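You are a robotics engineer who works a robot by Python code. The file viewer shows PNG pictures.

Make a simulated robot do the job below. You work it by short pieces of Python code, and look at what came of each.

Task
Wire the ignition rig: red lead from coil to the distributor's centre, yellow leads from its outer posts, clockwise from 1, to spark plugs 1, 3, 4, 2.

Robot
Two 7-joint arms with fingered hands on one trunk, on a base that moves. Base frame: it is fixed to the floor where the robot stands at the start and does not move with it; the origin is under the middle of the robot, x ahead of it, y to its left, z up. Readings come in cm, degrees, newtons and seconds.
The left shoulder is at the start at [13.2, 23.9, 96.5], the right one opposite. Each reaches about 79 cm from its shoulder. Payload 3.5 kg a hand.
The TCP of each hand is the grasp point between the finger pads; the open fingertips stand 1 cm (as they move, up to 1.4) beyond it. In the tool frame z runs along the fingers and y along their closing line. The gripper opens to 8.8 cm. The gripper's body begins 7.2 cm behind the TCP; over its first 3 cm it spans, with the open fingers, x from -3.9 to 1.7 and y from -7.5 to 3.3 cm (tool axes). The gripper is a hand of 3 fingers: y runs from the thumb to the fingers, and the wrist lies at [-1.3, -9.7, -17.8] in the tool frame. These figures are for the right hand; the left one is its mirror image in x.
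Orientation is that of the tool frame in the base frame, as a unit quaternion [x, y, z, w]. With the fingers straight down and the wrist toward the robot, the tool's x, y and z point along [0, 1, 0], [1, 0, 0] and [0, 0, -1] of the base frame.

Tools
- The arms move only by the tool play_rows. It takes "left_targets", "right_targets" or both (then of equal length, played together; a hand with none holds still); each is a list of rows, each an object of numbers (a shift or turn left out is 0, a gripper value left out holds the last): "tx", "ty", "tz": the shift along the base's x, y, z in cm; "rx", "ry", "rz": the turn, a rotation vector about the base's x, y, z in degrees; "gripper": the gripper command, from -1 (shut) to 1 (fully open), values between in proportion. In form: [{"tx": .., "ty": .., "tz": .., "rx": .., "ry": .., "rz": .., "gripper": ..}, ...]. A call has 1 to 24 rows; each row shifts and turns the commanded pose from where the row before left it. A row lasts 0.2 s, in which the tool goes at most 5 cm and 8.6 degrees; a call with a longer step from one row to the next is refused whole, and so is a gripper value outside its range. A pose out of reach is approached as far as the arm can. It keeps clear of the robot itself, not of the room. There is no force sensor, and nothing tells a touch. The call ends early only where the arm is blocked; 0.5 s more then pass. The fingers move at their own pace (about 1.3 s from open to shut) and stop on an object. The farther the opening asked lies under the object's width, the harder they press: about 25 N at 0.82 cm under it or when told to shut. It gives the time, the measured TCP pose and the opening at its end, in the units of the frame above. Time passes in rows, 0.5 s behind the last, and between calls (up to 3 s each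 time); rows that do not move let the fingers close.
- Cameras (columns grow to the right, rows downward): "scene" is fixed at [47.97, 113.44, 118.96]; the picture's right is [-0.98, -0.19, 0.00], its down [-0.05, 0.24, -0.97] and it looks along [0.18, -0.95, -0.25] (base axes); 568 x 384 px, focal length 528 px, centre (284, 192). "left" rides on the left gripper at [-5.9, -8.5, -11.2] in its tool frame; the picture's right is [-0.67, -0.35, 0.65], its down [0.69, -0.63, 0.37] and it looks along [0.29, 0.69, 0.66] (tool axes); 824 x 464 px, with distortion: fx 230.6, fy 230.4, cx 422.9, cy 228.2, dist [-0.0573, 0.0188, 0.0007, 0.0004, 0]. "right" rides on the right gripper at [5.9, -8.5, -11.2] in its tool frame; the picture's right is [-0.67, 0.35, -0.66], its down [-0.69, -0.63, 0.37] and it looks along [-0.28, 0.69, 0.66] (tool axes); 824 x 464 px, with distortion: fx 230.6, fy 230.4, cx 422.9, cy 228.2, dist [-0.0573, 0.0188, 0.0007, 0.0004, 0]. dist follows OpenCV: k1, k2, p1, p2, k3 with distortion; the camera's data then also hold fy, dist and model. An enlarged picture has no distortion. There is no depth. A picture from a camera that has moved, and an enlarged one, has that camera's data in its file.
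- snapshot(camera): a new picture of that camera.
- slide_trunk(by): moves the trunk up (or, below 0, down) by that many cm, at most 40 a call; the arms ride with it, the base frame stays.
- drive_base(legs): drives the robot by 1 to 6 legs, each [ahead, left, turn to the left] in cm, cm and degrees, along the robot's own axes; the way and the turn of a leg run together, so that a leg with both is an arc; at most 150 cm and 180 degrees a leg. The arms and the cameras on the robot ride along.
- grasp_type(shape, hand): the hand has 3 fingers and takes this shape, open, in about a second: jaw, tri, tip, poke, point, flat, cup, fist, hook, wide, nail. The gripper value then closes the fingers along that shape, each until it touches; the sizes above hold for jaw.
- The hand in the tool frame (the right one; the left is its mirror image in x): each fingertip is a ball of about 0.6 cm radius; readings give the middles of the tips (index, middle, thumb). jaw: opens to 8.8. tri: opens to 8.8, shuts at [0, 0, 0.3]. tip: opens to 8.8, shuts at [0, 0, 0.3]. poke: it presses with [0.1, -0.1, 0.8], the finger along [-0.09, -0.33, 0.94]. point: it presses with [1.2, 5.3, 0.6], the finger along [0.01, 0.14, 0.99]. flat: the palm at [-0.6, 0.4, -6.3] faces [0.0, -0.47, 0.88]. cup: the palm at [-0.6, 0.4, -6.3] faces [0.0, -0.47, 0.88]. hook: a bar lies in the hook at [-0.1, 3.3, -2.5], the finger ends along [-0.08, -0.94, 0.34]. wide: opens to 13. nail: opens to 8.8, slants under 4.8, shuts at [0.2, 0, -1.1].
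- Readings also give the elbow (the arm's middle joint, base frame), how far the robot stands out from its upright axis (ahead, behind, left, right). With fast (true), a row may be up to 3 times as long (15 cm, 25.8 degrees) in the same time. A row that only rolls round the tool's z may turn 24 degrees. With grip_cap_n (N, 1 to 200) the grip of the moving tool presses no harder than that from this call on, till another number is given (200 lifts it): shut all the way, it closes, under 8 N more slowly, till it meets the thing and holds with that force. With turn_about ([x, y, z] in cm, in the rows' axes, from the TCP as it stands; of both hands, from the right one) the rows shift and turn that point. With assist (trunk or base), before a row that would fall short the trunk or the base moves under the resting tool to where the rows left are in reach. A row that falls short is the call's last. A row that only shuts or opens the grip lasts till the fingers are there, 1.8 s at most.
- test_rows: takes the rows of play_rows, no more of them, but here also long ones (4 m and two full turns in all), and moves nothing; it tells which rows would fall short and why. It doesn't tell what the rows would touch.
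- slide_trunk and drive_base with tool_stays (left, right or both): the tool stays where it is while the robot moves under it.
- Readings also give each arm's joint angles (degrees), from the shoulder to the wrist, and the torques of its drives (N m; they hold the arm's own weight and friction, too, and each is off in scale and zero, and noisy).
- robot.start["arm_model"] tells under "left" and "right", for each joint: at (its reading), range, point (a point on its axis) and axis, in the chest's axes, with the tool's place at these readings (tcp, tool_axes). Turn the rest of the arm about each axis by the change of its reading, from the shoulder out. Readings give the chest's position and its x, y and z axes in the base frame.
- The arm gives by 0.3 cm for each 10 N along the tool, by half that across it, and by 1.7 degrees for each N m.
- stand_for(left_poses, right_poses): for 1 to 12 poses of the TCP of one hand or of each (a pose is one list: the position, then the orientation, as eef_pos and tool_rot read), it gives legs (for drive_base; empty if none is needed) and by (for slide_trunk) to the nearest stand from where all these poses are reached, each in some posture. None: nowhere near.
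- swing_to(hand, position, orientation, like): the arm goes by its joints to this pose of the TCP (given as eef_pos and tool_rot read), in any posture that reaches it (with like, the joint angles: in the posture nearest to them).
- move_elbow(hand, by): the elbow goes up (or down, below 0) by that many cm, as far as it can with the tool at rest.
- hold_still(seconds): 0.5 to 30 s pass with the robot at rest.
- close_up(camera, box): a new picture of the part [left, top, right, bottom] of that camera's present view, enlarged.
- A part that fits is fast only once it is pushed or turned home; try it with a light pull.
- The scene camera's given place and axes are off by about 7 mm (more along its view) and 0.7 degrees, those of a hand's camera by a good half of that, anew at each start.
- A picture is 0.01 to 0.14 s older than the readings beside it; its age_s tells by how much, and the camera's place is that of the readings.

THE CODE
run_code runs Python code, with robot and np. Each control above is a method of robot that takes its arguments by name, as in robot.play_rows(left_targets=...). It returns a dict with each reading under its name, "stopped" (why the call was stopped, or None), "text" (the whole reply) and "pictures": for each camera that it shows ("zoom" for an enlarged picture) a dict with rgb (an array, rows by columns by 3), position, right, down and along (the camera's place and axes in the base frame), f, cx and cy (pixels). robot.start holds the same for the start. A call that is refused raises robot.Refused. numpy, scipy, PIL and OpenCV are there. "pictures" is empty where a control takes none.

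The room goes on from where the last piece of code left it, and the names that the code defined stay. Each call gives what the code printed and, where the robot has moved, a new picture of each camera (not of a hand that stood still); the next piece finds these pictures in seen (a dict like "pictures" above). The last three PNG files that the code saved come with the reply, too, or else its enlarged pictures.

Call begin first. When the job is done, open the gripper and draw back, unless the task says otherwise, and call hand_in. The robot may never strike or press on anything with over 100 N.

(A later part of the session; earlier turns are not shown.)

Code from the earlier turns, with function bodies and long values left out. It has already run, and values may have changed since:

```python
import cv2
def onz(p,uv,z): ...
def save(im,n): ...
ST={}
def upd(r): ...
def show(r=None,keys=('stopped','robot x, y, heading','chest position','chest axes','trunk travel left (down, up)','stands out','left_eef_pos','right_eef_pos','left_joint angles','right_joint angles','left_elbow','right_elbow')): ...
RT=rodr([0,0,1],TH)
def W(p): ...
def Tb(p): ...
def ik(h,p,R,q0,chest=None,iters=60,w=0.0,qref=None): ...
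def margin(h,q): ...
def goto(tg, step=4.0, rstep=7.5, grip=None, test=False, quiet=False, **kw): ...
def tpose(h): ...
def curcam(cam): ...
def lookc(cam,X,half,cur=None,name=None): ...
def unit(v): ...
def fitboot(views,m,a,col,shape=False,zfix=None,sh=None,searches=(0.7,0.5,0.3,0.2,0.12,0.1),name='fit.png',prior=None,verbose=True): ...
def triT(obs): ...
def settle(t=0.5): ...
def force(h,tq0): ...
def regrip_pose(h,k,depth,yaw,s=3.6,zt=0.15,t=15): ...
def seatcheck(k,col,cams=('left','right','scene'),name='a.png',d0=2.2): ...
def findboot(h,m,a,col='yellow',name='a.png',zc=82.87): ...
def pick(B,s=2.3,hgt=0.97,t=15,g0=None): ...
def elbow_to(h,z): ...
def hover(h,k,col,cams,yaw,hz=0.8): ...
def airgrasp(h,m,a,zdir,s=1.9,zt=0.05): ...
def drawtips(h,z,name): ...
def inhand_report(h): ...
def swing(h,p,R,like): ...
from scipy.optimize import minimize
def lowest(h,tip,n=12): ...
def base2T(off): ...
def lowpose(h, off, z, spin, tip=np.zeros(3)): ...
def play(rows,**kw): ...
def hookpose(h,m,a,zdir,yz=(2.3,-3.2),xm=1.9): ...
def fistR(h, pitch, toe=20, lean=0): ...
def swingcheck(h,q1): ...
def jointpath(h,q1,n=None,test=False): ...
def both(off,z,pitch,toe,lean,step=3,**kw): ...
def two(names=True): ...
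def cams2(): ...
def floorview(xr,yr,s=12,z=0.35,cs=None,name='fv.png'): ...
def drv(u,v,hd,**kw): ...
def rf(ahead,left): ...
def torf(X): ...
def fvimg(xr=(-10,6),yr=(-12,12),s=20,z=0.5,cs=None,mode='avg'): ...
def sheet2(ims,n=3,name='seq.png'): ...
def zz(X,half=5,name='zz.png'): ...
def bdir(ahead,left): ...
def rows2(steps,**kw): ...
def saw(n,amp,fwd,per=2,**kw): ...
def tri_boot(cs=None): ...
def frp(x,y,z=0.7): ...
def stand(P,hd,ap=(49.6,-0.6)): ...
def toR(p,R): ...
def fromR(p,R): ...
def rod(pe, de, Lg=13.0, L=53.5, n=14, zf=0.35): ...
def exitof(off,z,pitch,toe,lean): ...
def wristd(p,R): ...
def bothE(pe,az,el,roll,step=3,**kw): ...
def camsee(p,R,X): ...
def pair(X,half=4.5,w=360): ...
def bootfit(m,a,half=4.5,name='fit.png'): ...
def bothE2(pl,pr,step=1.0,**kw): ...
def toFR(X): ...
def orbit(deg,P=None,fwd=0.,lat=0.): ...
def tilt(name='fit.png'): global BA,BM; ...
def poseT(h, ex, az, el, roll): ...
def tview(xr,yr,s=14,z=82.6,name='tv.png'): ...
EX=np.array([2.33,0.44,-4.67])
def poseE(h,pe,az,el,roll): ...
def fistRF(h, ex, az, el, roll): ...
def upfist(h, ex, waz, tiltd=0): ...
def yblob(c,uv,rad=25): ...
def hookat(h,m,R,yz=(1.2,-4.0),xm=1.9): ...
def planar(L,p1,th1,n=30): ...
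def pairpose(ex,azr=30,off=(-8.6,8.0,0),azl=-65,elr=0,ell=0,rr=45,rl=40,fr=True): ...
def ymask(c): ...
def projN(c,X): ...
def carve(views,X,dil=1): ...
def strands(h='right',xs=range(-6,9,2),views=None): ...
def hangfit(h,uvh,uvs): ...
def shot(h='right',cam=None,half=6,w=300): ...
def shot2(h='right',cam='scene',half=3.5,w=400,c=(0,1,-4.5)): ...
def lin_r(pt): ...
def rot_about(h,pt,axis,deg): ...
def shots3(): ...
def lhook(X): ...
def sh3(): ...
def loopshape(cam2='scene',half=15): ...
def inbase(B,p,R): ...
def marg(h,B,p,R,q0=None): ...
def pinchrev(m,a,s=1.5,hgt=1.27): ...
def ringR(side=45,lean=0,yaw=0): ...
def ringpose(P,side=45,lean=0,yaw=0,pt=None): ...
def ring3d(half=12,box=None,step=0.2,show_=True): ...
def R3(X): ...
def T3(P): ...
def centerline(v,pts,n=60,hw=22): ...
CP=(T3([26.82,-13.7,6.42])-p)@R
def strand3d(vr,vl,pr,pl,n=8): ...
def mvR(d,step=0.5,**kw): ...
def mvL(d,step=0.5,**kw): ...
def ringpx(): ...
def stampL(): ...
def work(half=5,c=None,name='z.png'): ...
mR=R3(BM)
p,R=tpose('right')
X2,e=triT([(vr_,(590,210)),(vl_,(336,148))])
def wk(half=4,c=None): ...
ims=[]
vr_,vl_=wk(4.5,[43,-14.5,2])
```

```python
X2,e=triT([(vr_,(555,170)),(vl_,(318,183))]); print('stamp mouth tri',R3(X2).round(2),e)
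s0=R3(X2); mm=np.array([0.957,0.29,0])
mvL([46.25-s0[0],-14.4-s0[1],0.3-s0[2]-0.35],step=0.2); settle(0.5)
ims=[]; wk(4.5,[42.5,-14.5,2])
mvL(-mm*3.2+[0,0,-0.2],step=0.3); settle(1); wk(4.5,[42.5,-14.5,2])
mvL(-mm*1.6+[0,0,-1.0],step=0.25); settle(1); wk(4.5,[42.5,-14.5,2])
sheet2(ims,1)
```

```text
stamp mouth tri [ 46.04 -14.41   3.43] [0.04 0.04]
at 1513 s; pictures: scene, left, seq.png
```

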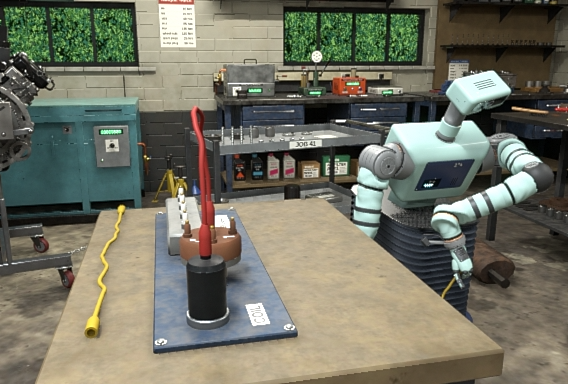

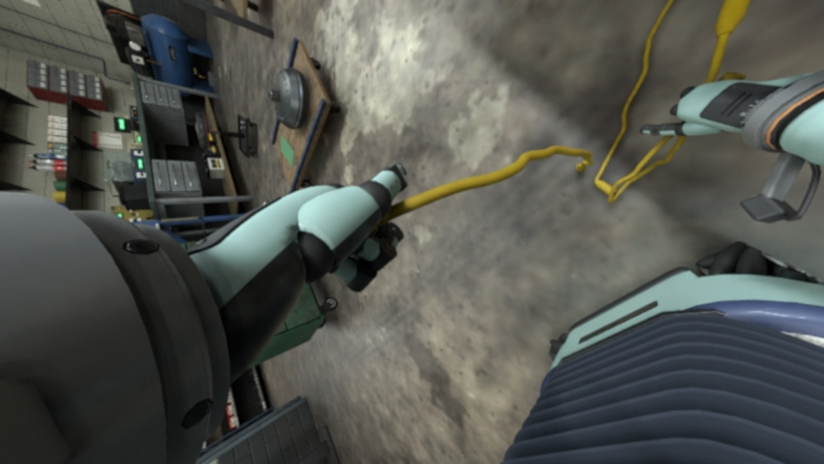

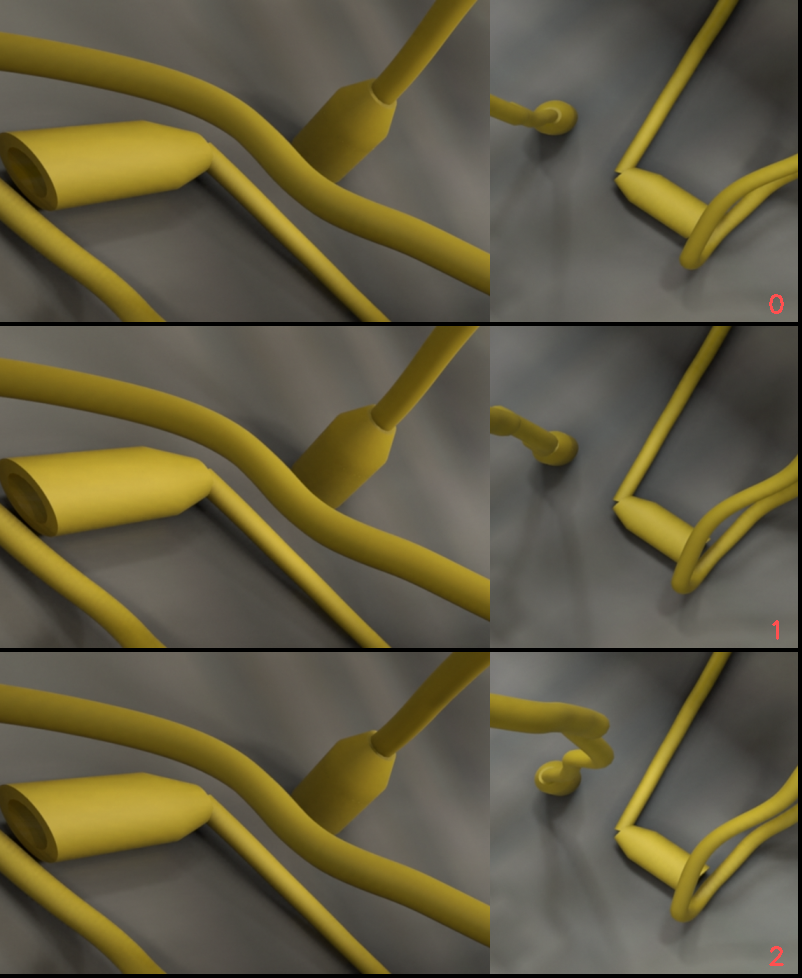

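```python
ims=[]
mvL([0,0,0.5],step=0.2)
mvL(-mm*3.5,step=0.35); settle(0.7); wk(4.5,[42.5,-14.5,2])
mvL(-mm*1.5+[0,0,0.1],step=0.25); settle(0.7); wk(4.5,[42.5,-14.5,2])
sheet2(ims,1)
```

```text
at 1520 s; pictures: scene, left, seq.png
```

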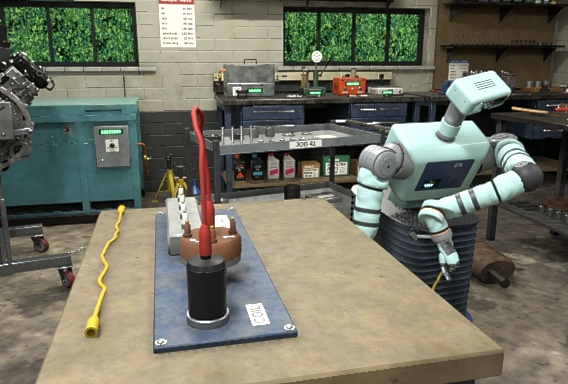

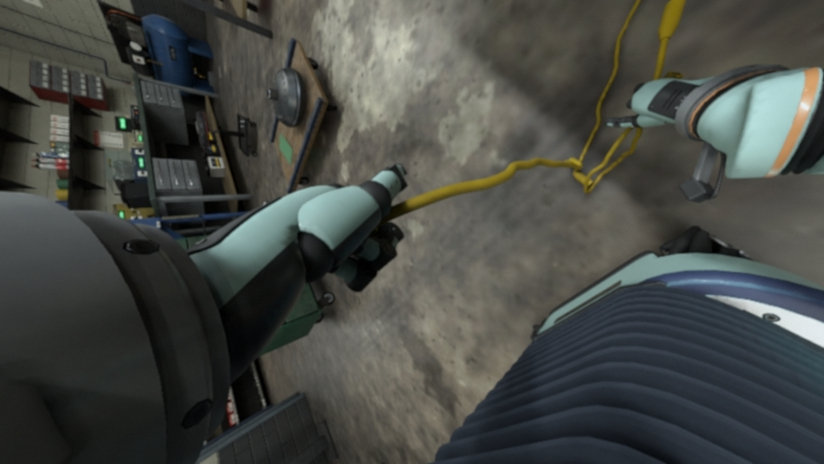

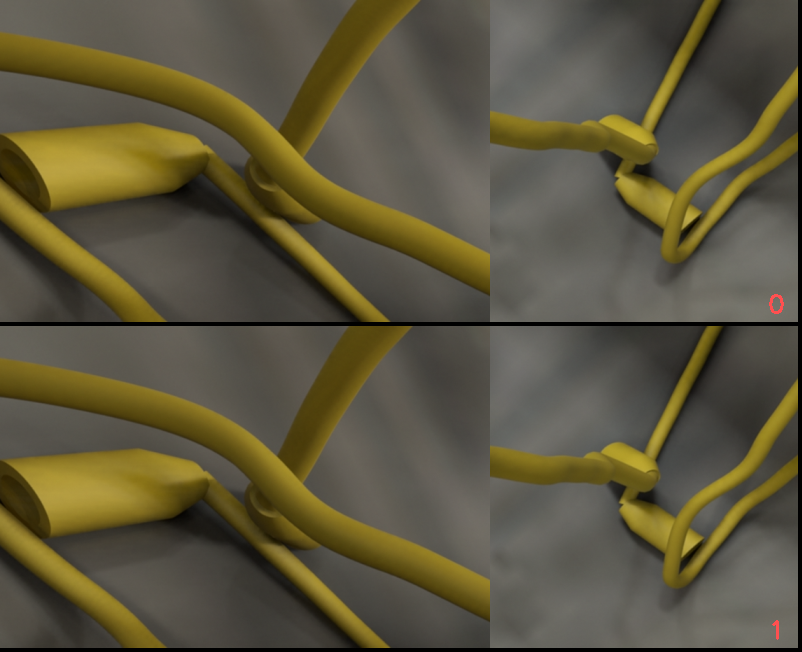

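```python
ims=[]
mvL(mm*2.5+[0,0,-0.5],step=0.25); settle(0.7); wk(4.5,[41.5,-14.5,2])
mvL(mm*1.0+[0,0,-0.7],step=0.2); settle(0.7); wk(4.5,[41.5,-14.5,2])
mvL([0,0,-0.6],step=0.2); settle(0.7); wk(4.5,[41.5,-14.5,2])
sheet2(ims,1)
```

```text
at 1527 s; pictures: scene, left, seq.png
```

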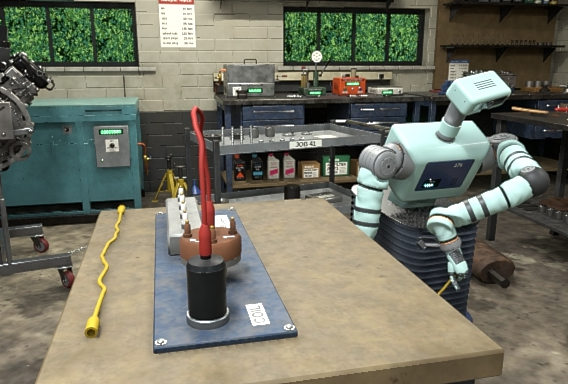

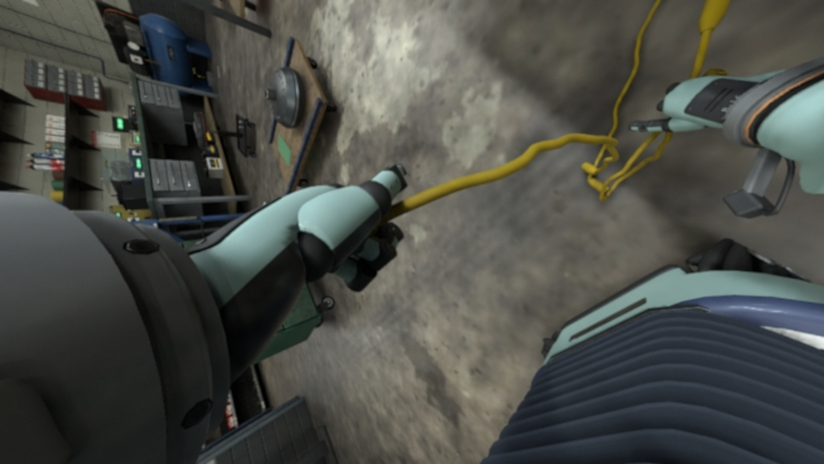

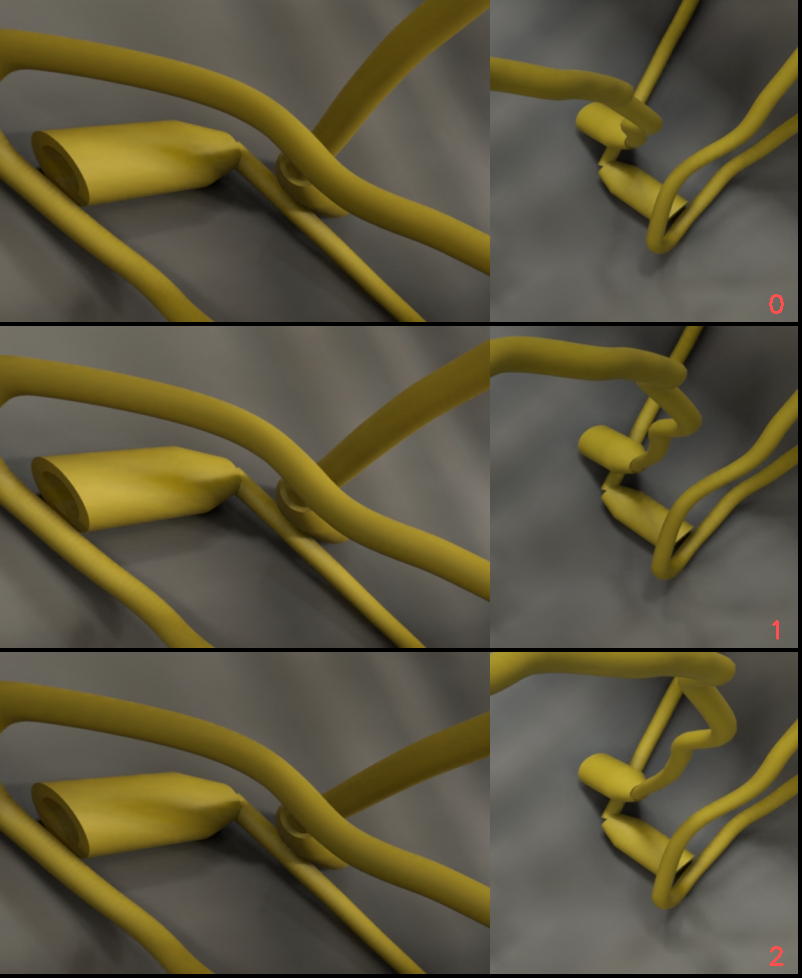

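```python
pl,Rl=tpose('left'); exl=R3(pl+Rl@(EX*[-1,1,1])); print(exl,ST['left_joint angles'])
for el,ro,az in [(-40,-20,-90),(-60,-20,-90),(-75,-20,-90),(-60,-40,-90),(-75,-50,-90),(-60,10,-90),(-75,30,-90)]:
    t_=fistRF('left',exl+[0,-2,0.5],az,el,ro); q,e,pts=ik('left',W(t_[0]),RT@t_[1],ST['left_joint angles'],w=0.3)
    print(el,ro,q.round(),round(e,2),round(margin('left',q)),'wrist',R3(t_[0]+t_[1]@np.array([1.3,-9.7,-17.8])).round())
```

```text
[ 41.37 -10.69  54.4 ] [119.2, 6.5, -102.8, 95.6, 110.5, -107.9, 150.3]
-40 -20 [ 131.  -11. -114.   73.  138. -115.  140.] 0.0 12 wrist [ 37. -20.  69.]
-60 -20 [ 128.  -22. -123.   50.  163. -144.  143.] 2.75 1 wrist [ 37. -25.  66.]
-75 -20 [ 137.  -22. -146.   43.  163. -159.  142.] 24.82 1 wrist [ 37. -27.  63.]
-60 -40 [ 132.  -22. -124.   64.  145. -136.  144.] 2.93 1 wrist [ 32. -22.  65.]
-75 -50 [ 129.  -22. -130.   60.  152. -153.  145.] 7.95 1 wrist [ 29. -23.  61.]
-60 10 [ 169.  -22. -146.   42.  163. -161.  140.] 52.09 1 wrist [ 45. -25.  66.]
-75 30 [ 129.  -22.  -48.    3.  163. -163.  171.] 24.8 1 wrist [ 51. -25.  62.]
at 1527 s; pictures: none, as the robot has not moved
```

```python
ims=[]
for el,dz in [(-27,-0.5),(-33,-1.2),(-38,-2.2)]:
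    goto({'left':fistRF('left',exl+[0,-0.3*(-el-20)/6,dz],-90,el,-20)},step=0.25,rstep=1.2); settle(0.7); wk(4.5,[41,-14.5,2])
sheet2(ims,1)
```

```text
left at [  1.94 -51.61  51.  ] err [-0.13  0.11 -0.22] rot err 0.20 q [ 120.    2. -105.   89.  118. -113.  150.] elb [-15. -48.  84.] w 0.01
left at [  2.24 -51.77  51.24] err [ 0.13 -0.06  0.29] rot err 0.19 q [ 115.   -2. -101.   82.  124. -127.  153.] elb [-13. -49.  81.] w 0.01
left at [  1.92 -51.75  50.27] err [-0.27 -0.04 -0.06] rot err 0.24 q [ 110.   -5. -100.   76.  127. -138.  156.] elb [-13. -50.  78.] w 0.01
at 1533 s; pictures: scene, left, seq.png
```

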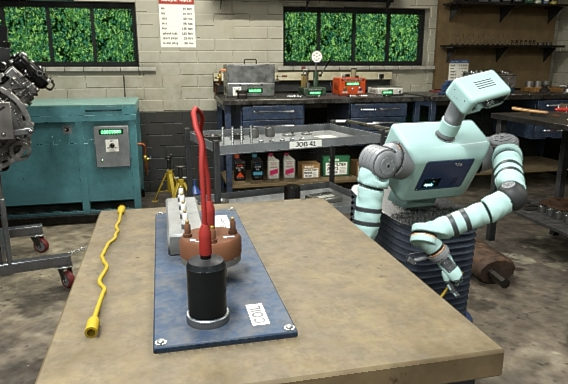

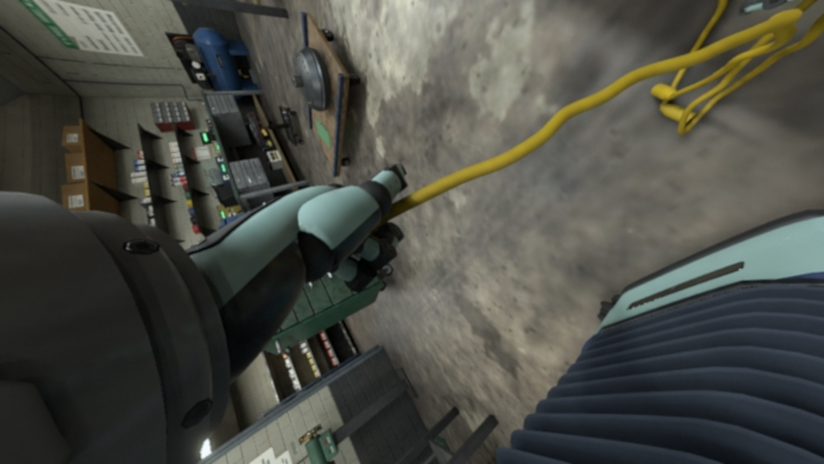

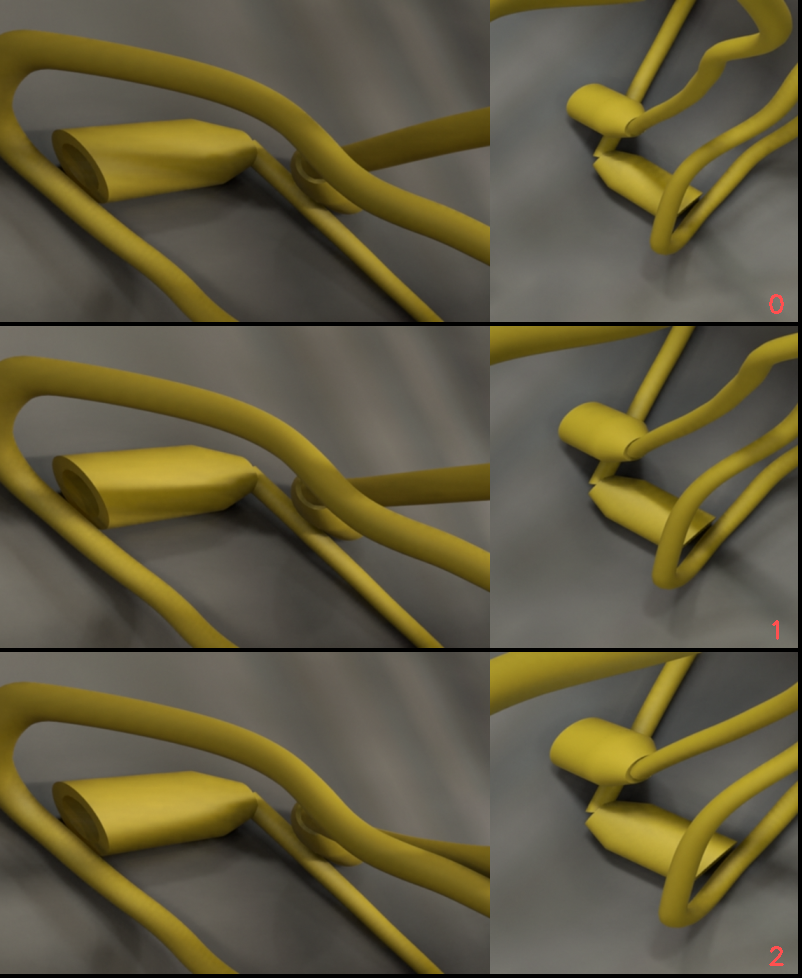

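```python
c_=T3([42.8,-15.2,1.5]); vr_=lookc('right',c_,2.5); vl_=lookc('left',c_,2.5)
save(np.hstack([vr_['rgb'],vl_['rgb']]),'z.png')
```

```text
at 1533 s; pictures: z.png
```

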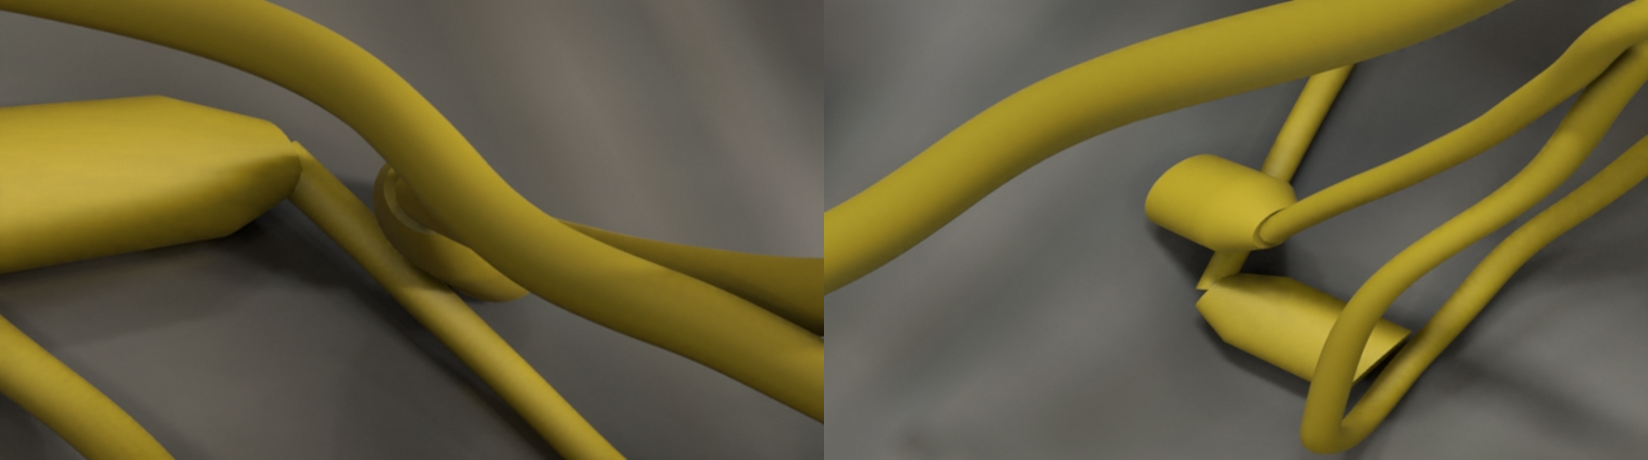

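```python
for a_ in [(420,195),(428,200)]:
    X,e=triT([(vr_,a_),(vl_,(448,228))]); print('neck',R3(X).round(2),e)
for z in [0.8,1.0]: print('mouth',R3(Tb(onz(vl_,(350,188),z))).round(2))
print('tail',[R3(Tb(onz(vl_,uv,1.0))).round(2) for uv in [(388,285),(408,255),(465,150),(500,85)]])
X2,e=triT([(vr_,(295,165)),(vl_,(385,295))]); print('A neck',R3(X2).round(2),e)
M0=Tb(onz(vl_,(350,188),0.9))
SM,SA=fitboot([vl_],M0,unit(M0-X),'y',searches=(0.4,0.3,0.2,0.12),name='fit.png'); print(R3(SM).round(2),R3(SM-4.23*SA).round(2))
```

```text
neck [ 41.69 -15.79   3.89] [0.03 0.03]
neck [ 41.7  -15.84   3.93] [0.07 0.07]
mouth [ 44.63 -15.41   0.8 ]
mouth [ 44.59 -15.43   1.  ]
tail [array([ 42.08, -14.02,   1.  ]), array([ 42.27, -14.72,   1.  ]), array([ 43.13, -16.96,   1.  ]), array([ 43.64, -18.27,   1.  ])]
A neck [ 42.01 -14.06   1.36] [0.23 0.23]
mouth [  9.92 -45.79   0.4 ] axis [-0.136, 0.667, -0.732] n [66] med 0.005 sd [0.019, 0.034, 0.178, 0.003, 0.008] 
[ 44.43 -15.43   0.4 ] [ 41.56 -15.74   3.5 ]
at 1533 s; pictures: fit.png
```

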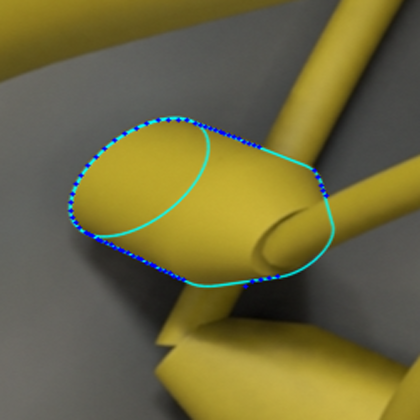

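```python
def column(el,dx,drop,L=55.,EI=8000.,n=22):
    ds=L/n; th0=np.radians(el)
    def P(th): return np.cumsum(np.c_[np.cos(th),np.sin(th)]*ds,0)
    k=400.
    def E(th):
        a=np.diff(np.r_[th0,th]); w=np.ones(n); w[0]=2; Q=P(th); zc=(Q[:,1]+np.r_[0,Q[:-1,1]])/2
        return 0.5*EI*(w*a**2).sum()/ds+ds*zc.sum()+0.5*k*((Q[-1]-[dx,-drop])**2).sum()
    s=minimize(E,np.linspace(th0,np.radians(-120),n),method='BFGS'); Q=P(s.x); F=k*(Q[-1]-[dx,-drop]); return F.round(1),Q[:,0].max().round(1)
for el in [-20,-38,-60]:
    for dx in [-6,0,5,12]:
        print(el,dx,[(d,column(el,dx,d)[0].tolist()) for d in [52,49,44,38]])
```

```text
-20 -6 [(52, [42.2, 114.4]), (49, [17.0, 8.0]), (44, [2.9, -27.6]), (38, [-6.6, -40.6])]
-20 0 [(52, [18.5, 57.4]), (49, [7.7, -12.0]), (44, [-1.1, -37.4]), (38, [-8.8, -48.3])]
-20 5 [(52, [9.2, 41.7]), (49, [4.8, -21.6]), (44, [-1.5, -43.7]), (38, [-7.9, -53.9])]
-20 12 [(52, [-5.1, 72.5]), (49, [4.7, -27.8]), (44, [1.5, -50.3]), (38, [-3.0, -60.3])]
-38 -6 [(52, [19.3, 31.3]), (49, [4.1, -21.2]), (44, [-6.3, -40.2]), (38, [-14.9, -48.0])]
-38 0 [(52, [7.0, -4.0]), (49, [-0.5, -35.1]), (44, [-8.0, -48.9]), (38, [-15.6, -55.7])]
-38 5 [(52, [3.9, -16.8]), (49, [-0.7, -43.0]), (44, [-6.7, -55.0]), (38, [-13.5, -61.7])]
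-38 12 [(52, [3.0, -16.0]), (49, [2.8, -50.8]), (44, [-1.6, -61.9]), (38, [-6.7, -68.8])]
-60 -6 [(52, [1.0, -24.6]), (49, [-7.3, -43.3]), (44, [-15.6, -51.9]), (38, [-23.9, -55.6])]
-60 0 [(52, [-2.7, -43.0]), (49, [-8.1, -53.8]), (44, [-15.0, -60.2]), (38, [-23.0, -63.8])]
-60 5 [(52, [-1.4, -52.7]), (49, [-5.8, -60.9]), (44, [-12.0, -66.5]), (38, [-19.3, -70.4])]
-60 12 [(52, [5.2, -63.6]), (49, [1.1, -69.5]), (44, [-4.1, -74.0]), (38, [-9.9, -78.5])]
at 1533 s; pictures: none, as the robot has not moved
```

```python
ims=[]
mvL([1.0,4,-1.5],step=0.35); settle(0.7); wk(4.0,[41,-14.5,2])
mvL([0.5,3,-2.5],step=0.35); settle(0.7); wk(4.0,[41,-14.5,2])
sheet2(ims,1)
```

```text
at 1540 s; pictures: scene, left, seq.png
```

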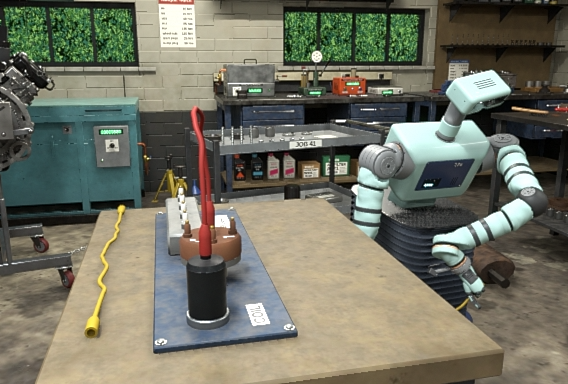

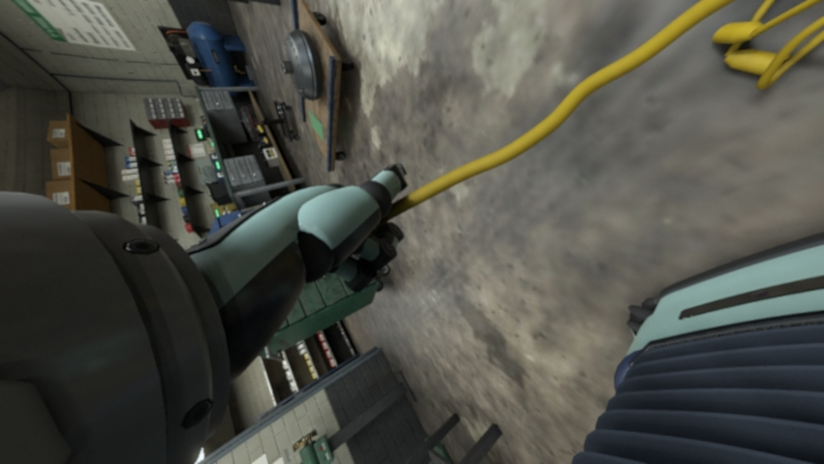

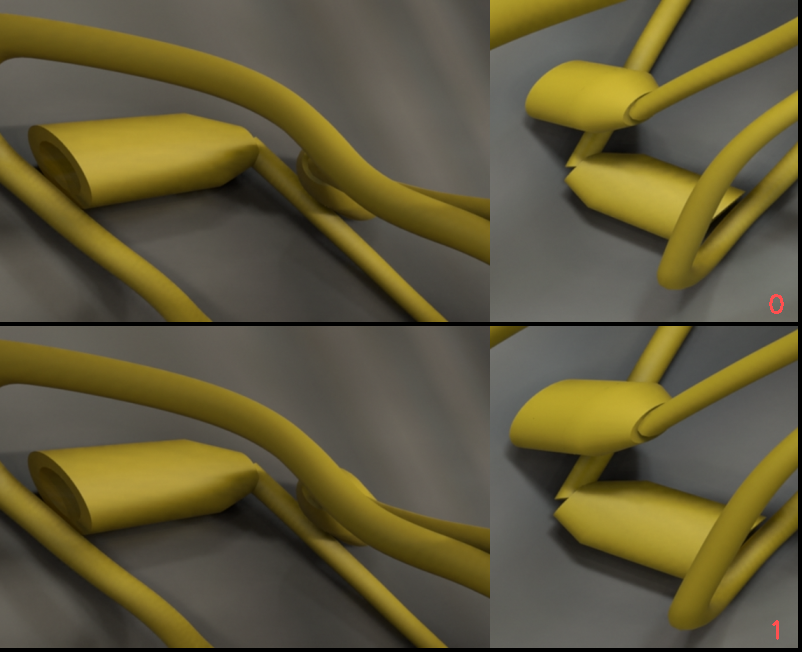

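```python
goto({'left':fistRF('left',[42.5,-9.5,54],-90,-28,-20)},step=0.6,rstep=1.5)
goto({'left':fistRF('left',[44.3,-9.3,62.5],-90,-20,-20)},step=0.4,rstep=1.0); settle(2)
ims=[]; 
def tip_px():
    c=curcam('right'); m=ymask(c); m[:, 175:]=False; m[130:]=False; ys,xs=np.nonzero(m); i=np.argsort(xs)[:60]; return np.round([xs[i].mean(),ys[i].mean()],1)
wk(4,[40,-14.5,1.5]); print(tip_px(),R3(tpose('right')[0]).round(2))
mvR([2.0,0,0],step=0.3); settle(0.5); wk(4,[40,-14.5,1.5]); print(tip_px(),R3(tpose('right')[0]).round(2))
mvR([-2.0,0,0],step=0.3); mvR([-0.7,0,0.8],step=0.3); settle(1); wk(4,[40,-14.5,1.5]); print(tip_px(),R3(tpose('right')[0]).round(2))
sheet2(ims,1)
```

```text
left at [  0.13 -50.64  51.14] err [-0.26  0.1  -0.25] rot err 0.18 q [ 111.    6.  -97.   91.  117. -129.  155.] elb [-17. -47.  80.] w 0.01
left at [  0.56 -49.05  59.24] err [ 0.14 -0.12 -0.11] rot err 0.16 q [ 119.   15.  -89.  102.  121. -127.  155.] elb [-21. -46.  85.] w 0.01
[140.9  87.8] [ 38.56 -29.25  11.91]
[85.6 88. ] [ 40.51 -29.17  11.91]
[141.5  92.8] [ 37.71 -29.29  12.71]
at 1556 s; pictures: scene, right, left, seq.png
```

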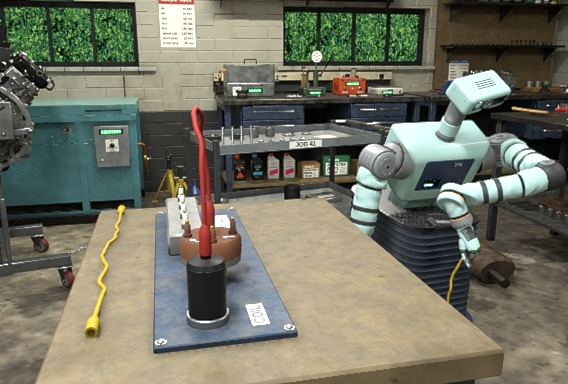

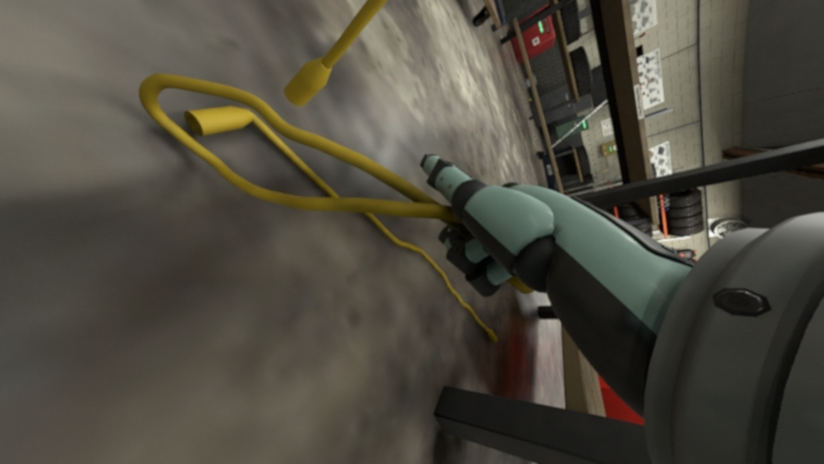

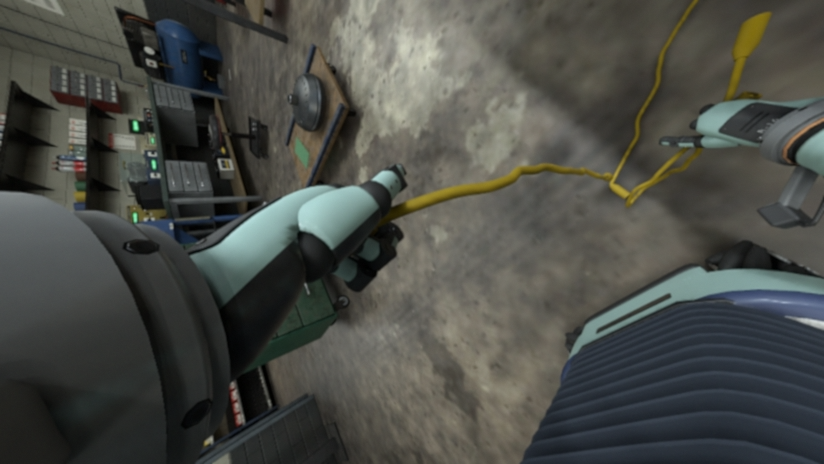

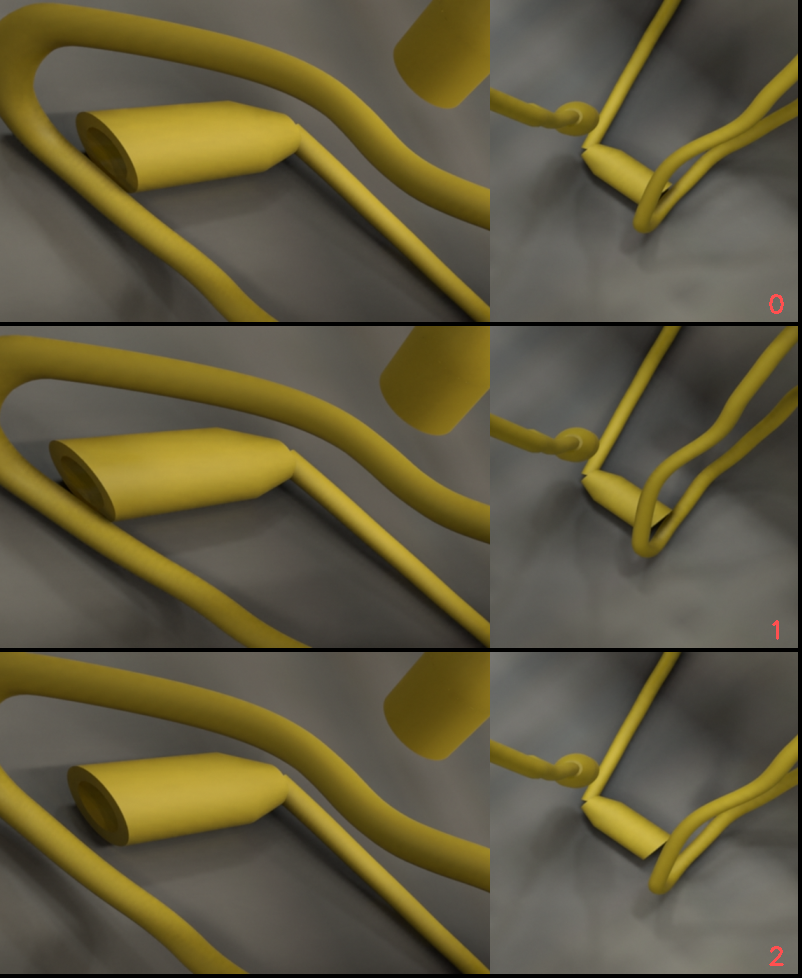

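```python
mvR([0.8,0,-0.85],step=0.3); mvR([2.4,0,0],step=0.3)
mvL([-1.0,0,-1.5],step=0.15); settle(8)
ims=[]; vr_,vl_=wk(4.5,[41.5,-14.5,2.5]); save(np.hstack([vr_['rgb'],vl_['rgb']]),'z.png')
```

```text
at 1571 s; pictures: scene, right, left, z.png
```

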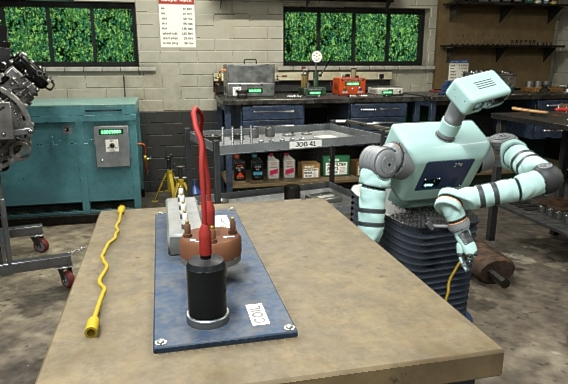

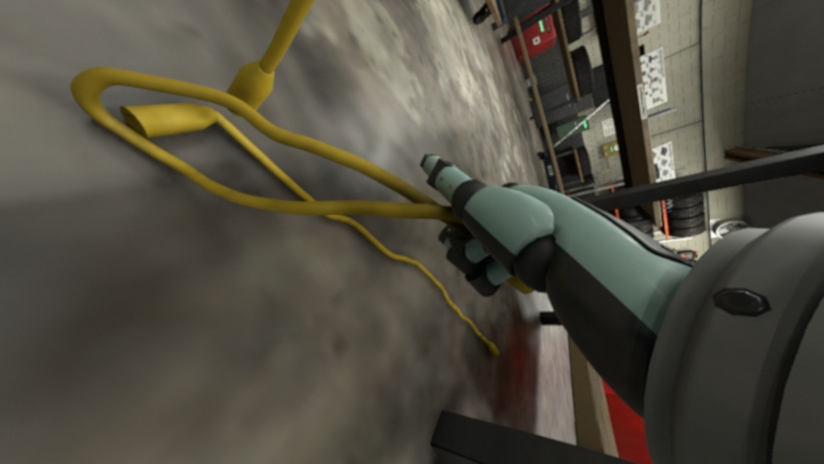

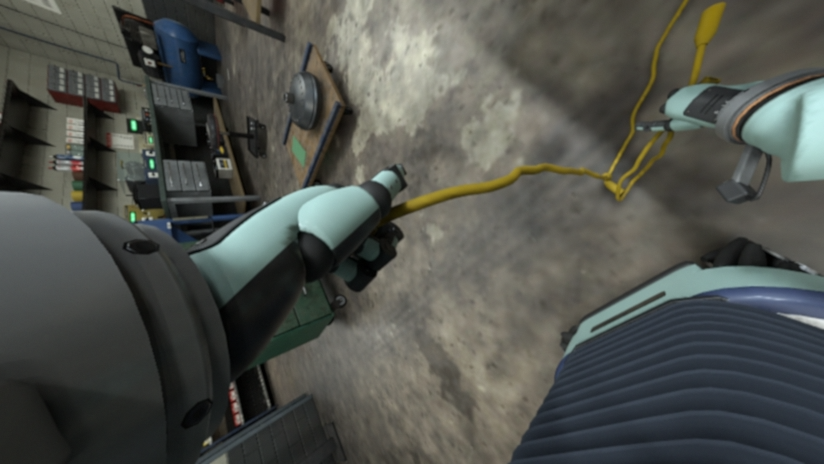

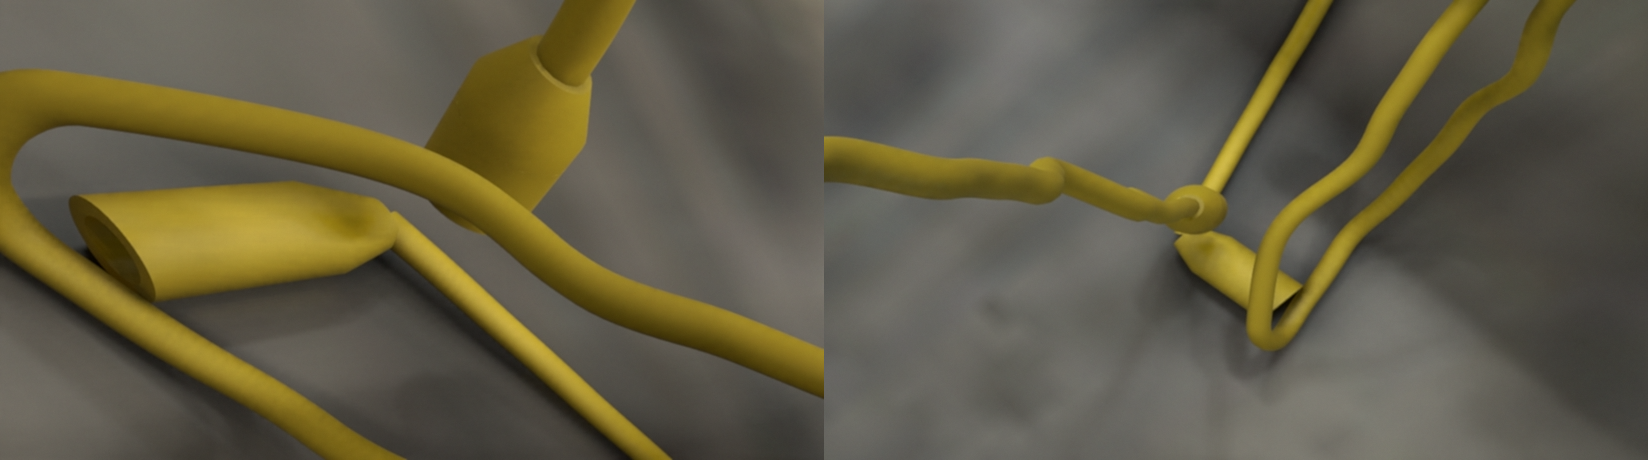

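```python
ims=[]
play({'left':[dict(tz=-4.5)]}); wk(4.5,[41,-14.5,2])
mvL([0,0,4.5],step=1.0); settle(0.5); vr_,vl_=wk(4.5,[41,-14.5,2])
sheet2(ims,1)
```

```text
at 1575 s; pictures: scene, seq.png
```

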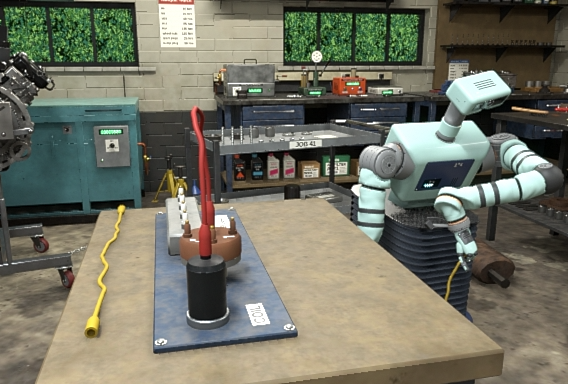

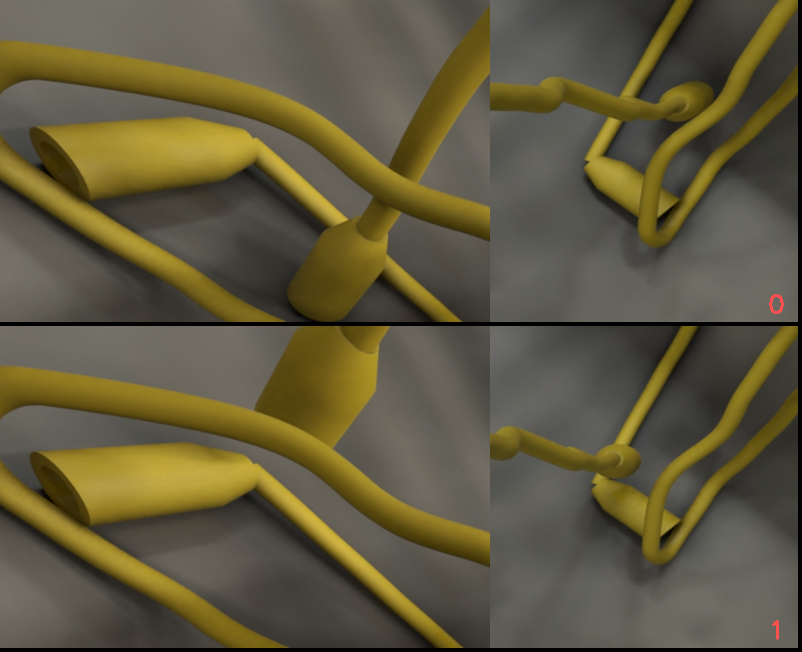

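```python
mvR([-3.5,0,0.5],step=0.7); mvR([0,0,12],step=2)
goto({'left':fistRF('left',[50,8,75],-90,-15,-25)},step=2)
upd(robot.drive_base(legs=[[-6,0,0]]))
goto({'right':ringpose([42,-20,30],40)},step=3)
r=upd(robot.slide_trunk(by=26))
drv(-28,-96,95); drv(-28,-96,0); show()
```

```text
left at [-17.21 -44.59  71.32] err [-0.07 -0.1  -0.07] rot err 0.26 q [ 121.   58.  -76.  131.  126. -130.  142.] elb [-41. -50.  93.] w 0.01
right at [ 31.81 -53.57  41.67] err [-0.1  -0.23 -0.09] rot err 0.14 q [  6.  45. -11. 124.  27. -85.  47.] elb [ 43. -84.  65.] w 0.0
base [-27.8 -96.3  95.1] None
base [-28.4 -95.5   0.4] None
stopped None
robot x, y, heading [12.05, -98.93, 23.9]
chest position [12.57, -98.89, 118.1]
chest axes [[0.9102, 0.4005, -0.1052], [-0.4027, 0.9153, 0.0005], [0.0965, 0.042, 0.9944]]
trunk travel left (down, up) [-25.7, 19.7]
stands out [55.0, 26.4, 39.3, 43.8]
left_eef_pos [52.22, -69.13, 97.34]
right_eef_pos [64.73, -115.84, 67.71]
left_joint angles [104.0, 45.4, -97.0, 102.8, 104.5, -94.3, 107.2]
right_joint angles [5.2, 26.7, -12.2, 93.7, 22.5, -76.4, 25.2]
left_elbow [30.57, -55.81, 126.77]
right_elbow [33.49, -130.2, 90.59]
at 1597 s; pictures: scene, right, left
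```

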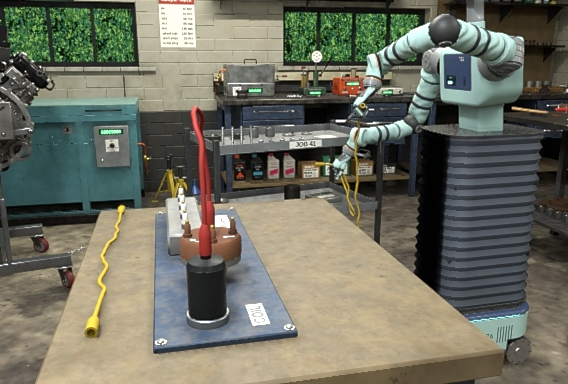

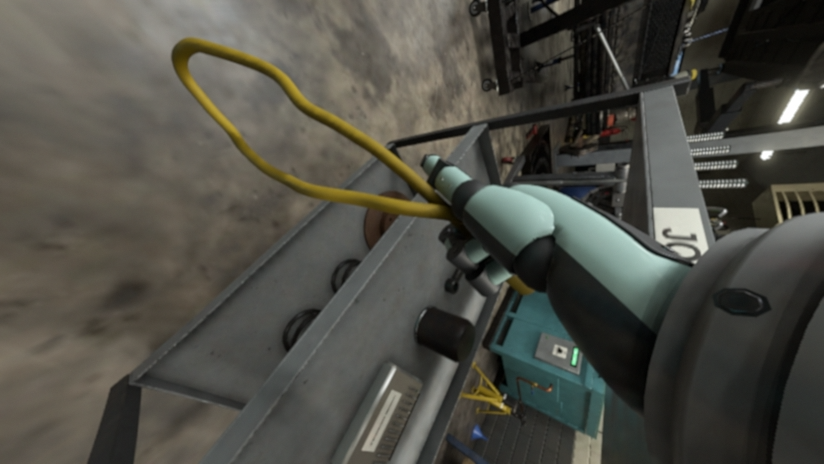

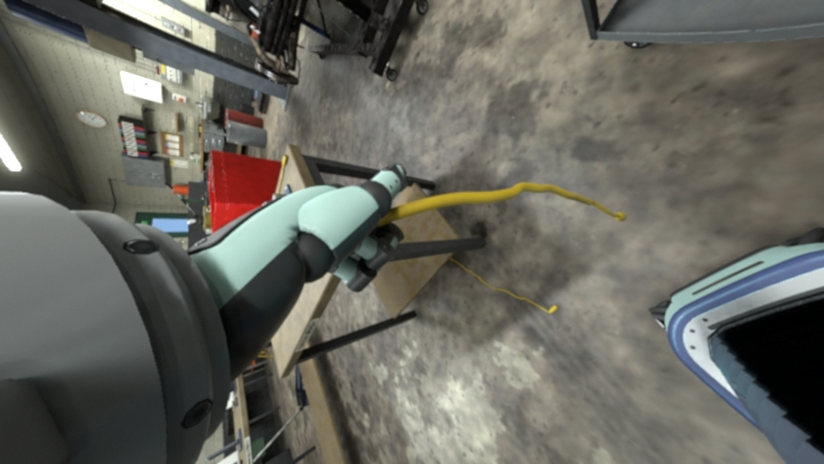

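```python
drv(-27,2,0); drv(-26,6,-90); drv(4,20,-90); drv(8,76,-90)
jointpath('right',[10,30,50,100,100,-70,50],test=True)
q0=np.array(ST['right_joint angles'])
jointpath('right',[10,30,20,100,70,-70,40]); jointpath('right',[10,30,50,100,100,-70,50])
```

```text
base [-25.9   2.1  -0.4] None
base [-26.4   5.9 -92.3] None
base [  4.2  20.3 -90.1] None
base [  7.9  76.3 -90. ] None
end [-43.42  29.32 106.29] dist other [57, 56, 55, 55, 57, 59, 64]
end [-31.03  24.49  88.69] dist other [57, 56, 56, 55, 54, 54, 53, 52, 52, 52, 51, 51]
right [9.7, 30.0, 20.1, 100.2, 70.2, -69.7, 39.7] [-31.38  66.44  92.4 ]
end [-43.5   29.47 106.42] dist other [52, 53, 54, 56, 58, 60, 62, 64]
right [6.0, 33.8, 46.0, 99.6, 101.9, -63.3, 48.5] [-34.02  69.36  93.91]
at 1622 s; pictures: scene, right, left
```

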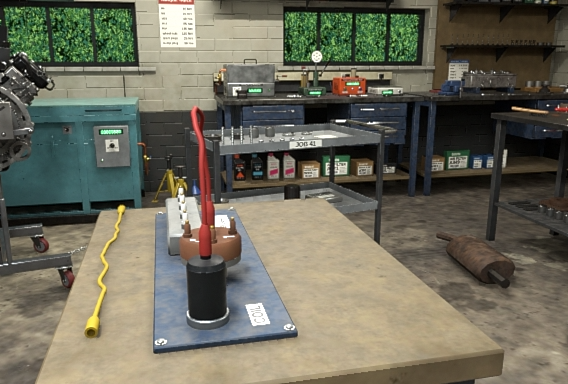

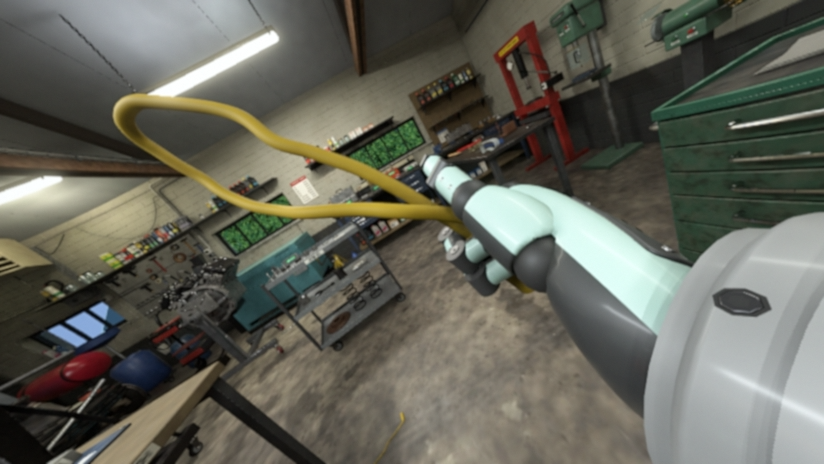

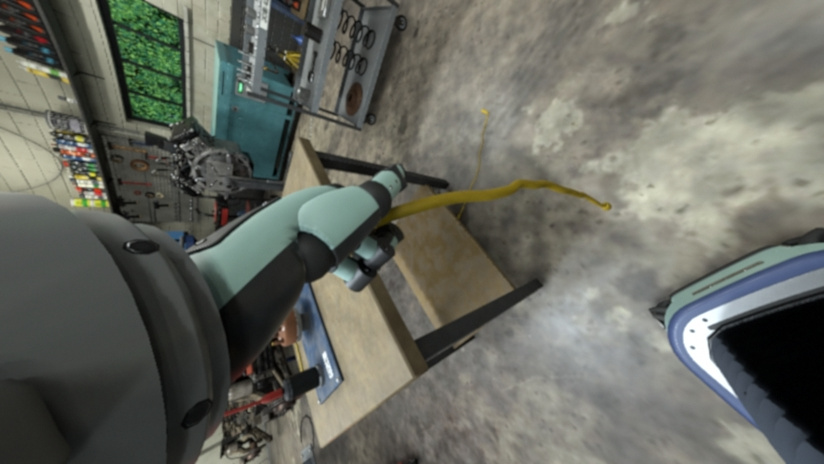

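```python
r=upd(robot.slide_trunk(by=8))
t_=fistRF('left',[48,10,127],-90,-10,-45); goto({'left':t_},test=True); goto({'left':t_},step=2.5)
drv(38,76,-90); settle(2)
p,R=tpose('left'); print(p+R@(EX*[-1,1,1]))
```

```text
every row is in reach
left fingertips at the last pose, as now bent (base frame): [[6.3, 34.4, 128.0], [7.5, 35.2, 128.5], [6.0, 29.2, 126.0]]
left at [ 21.01  28.44 122.54] err [-0.01  0.04 -0.25] rot err 0.40 q [118.  60. -94. 115. 104. -93. 106.] elb [ 46.  50. 144.] w 0.01
base [ 38.6  75.3 -90. ] None
[ 48.06  28.06 126.78]
at 1632 s; pictures: scene, right, left
```

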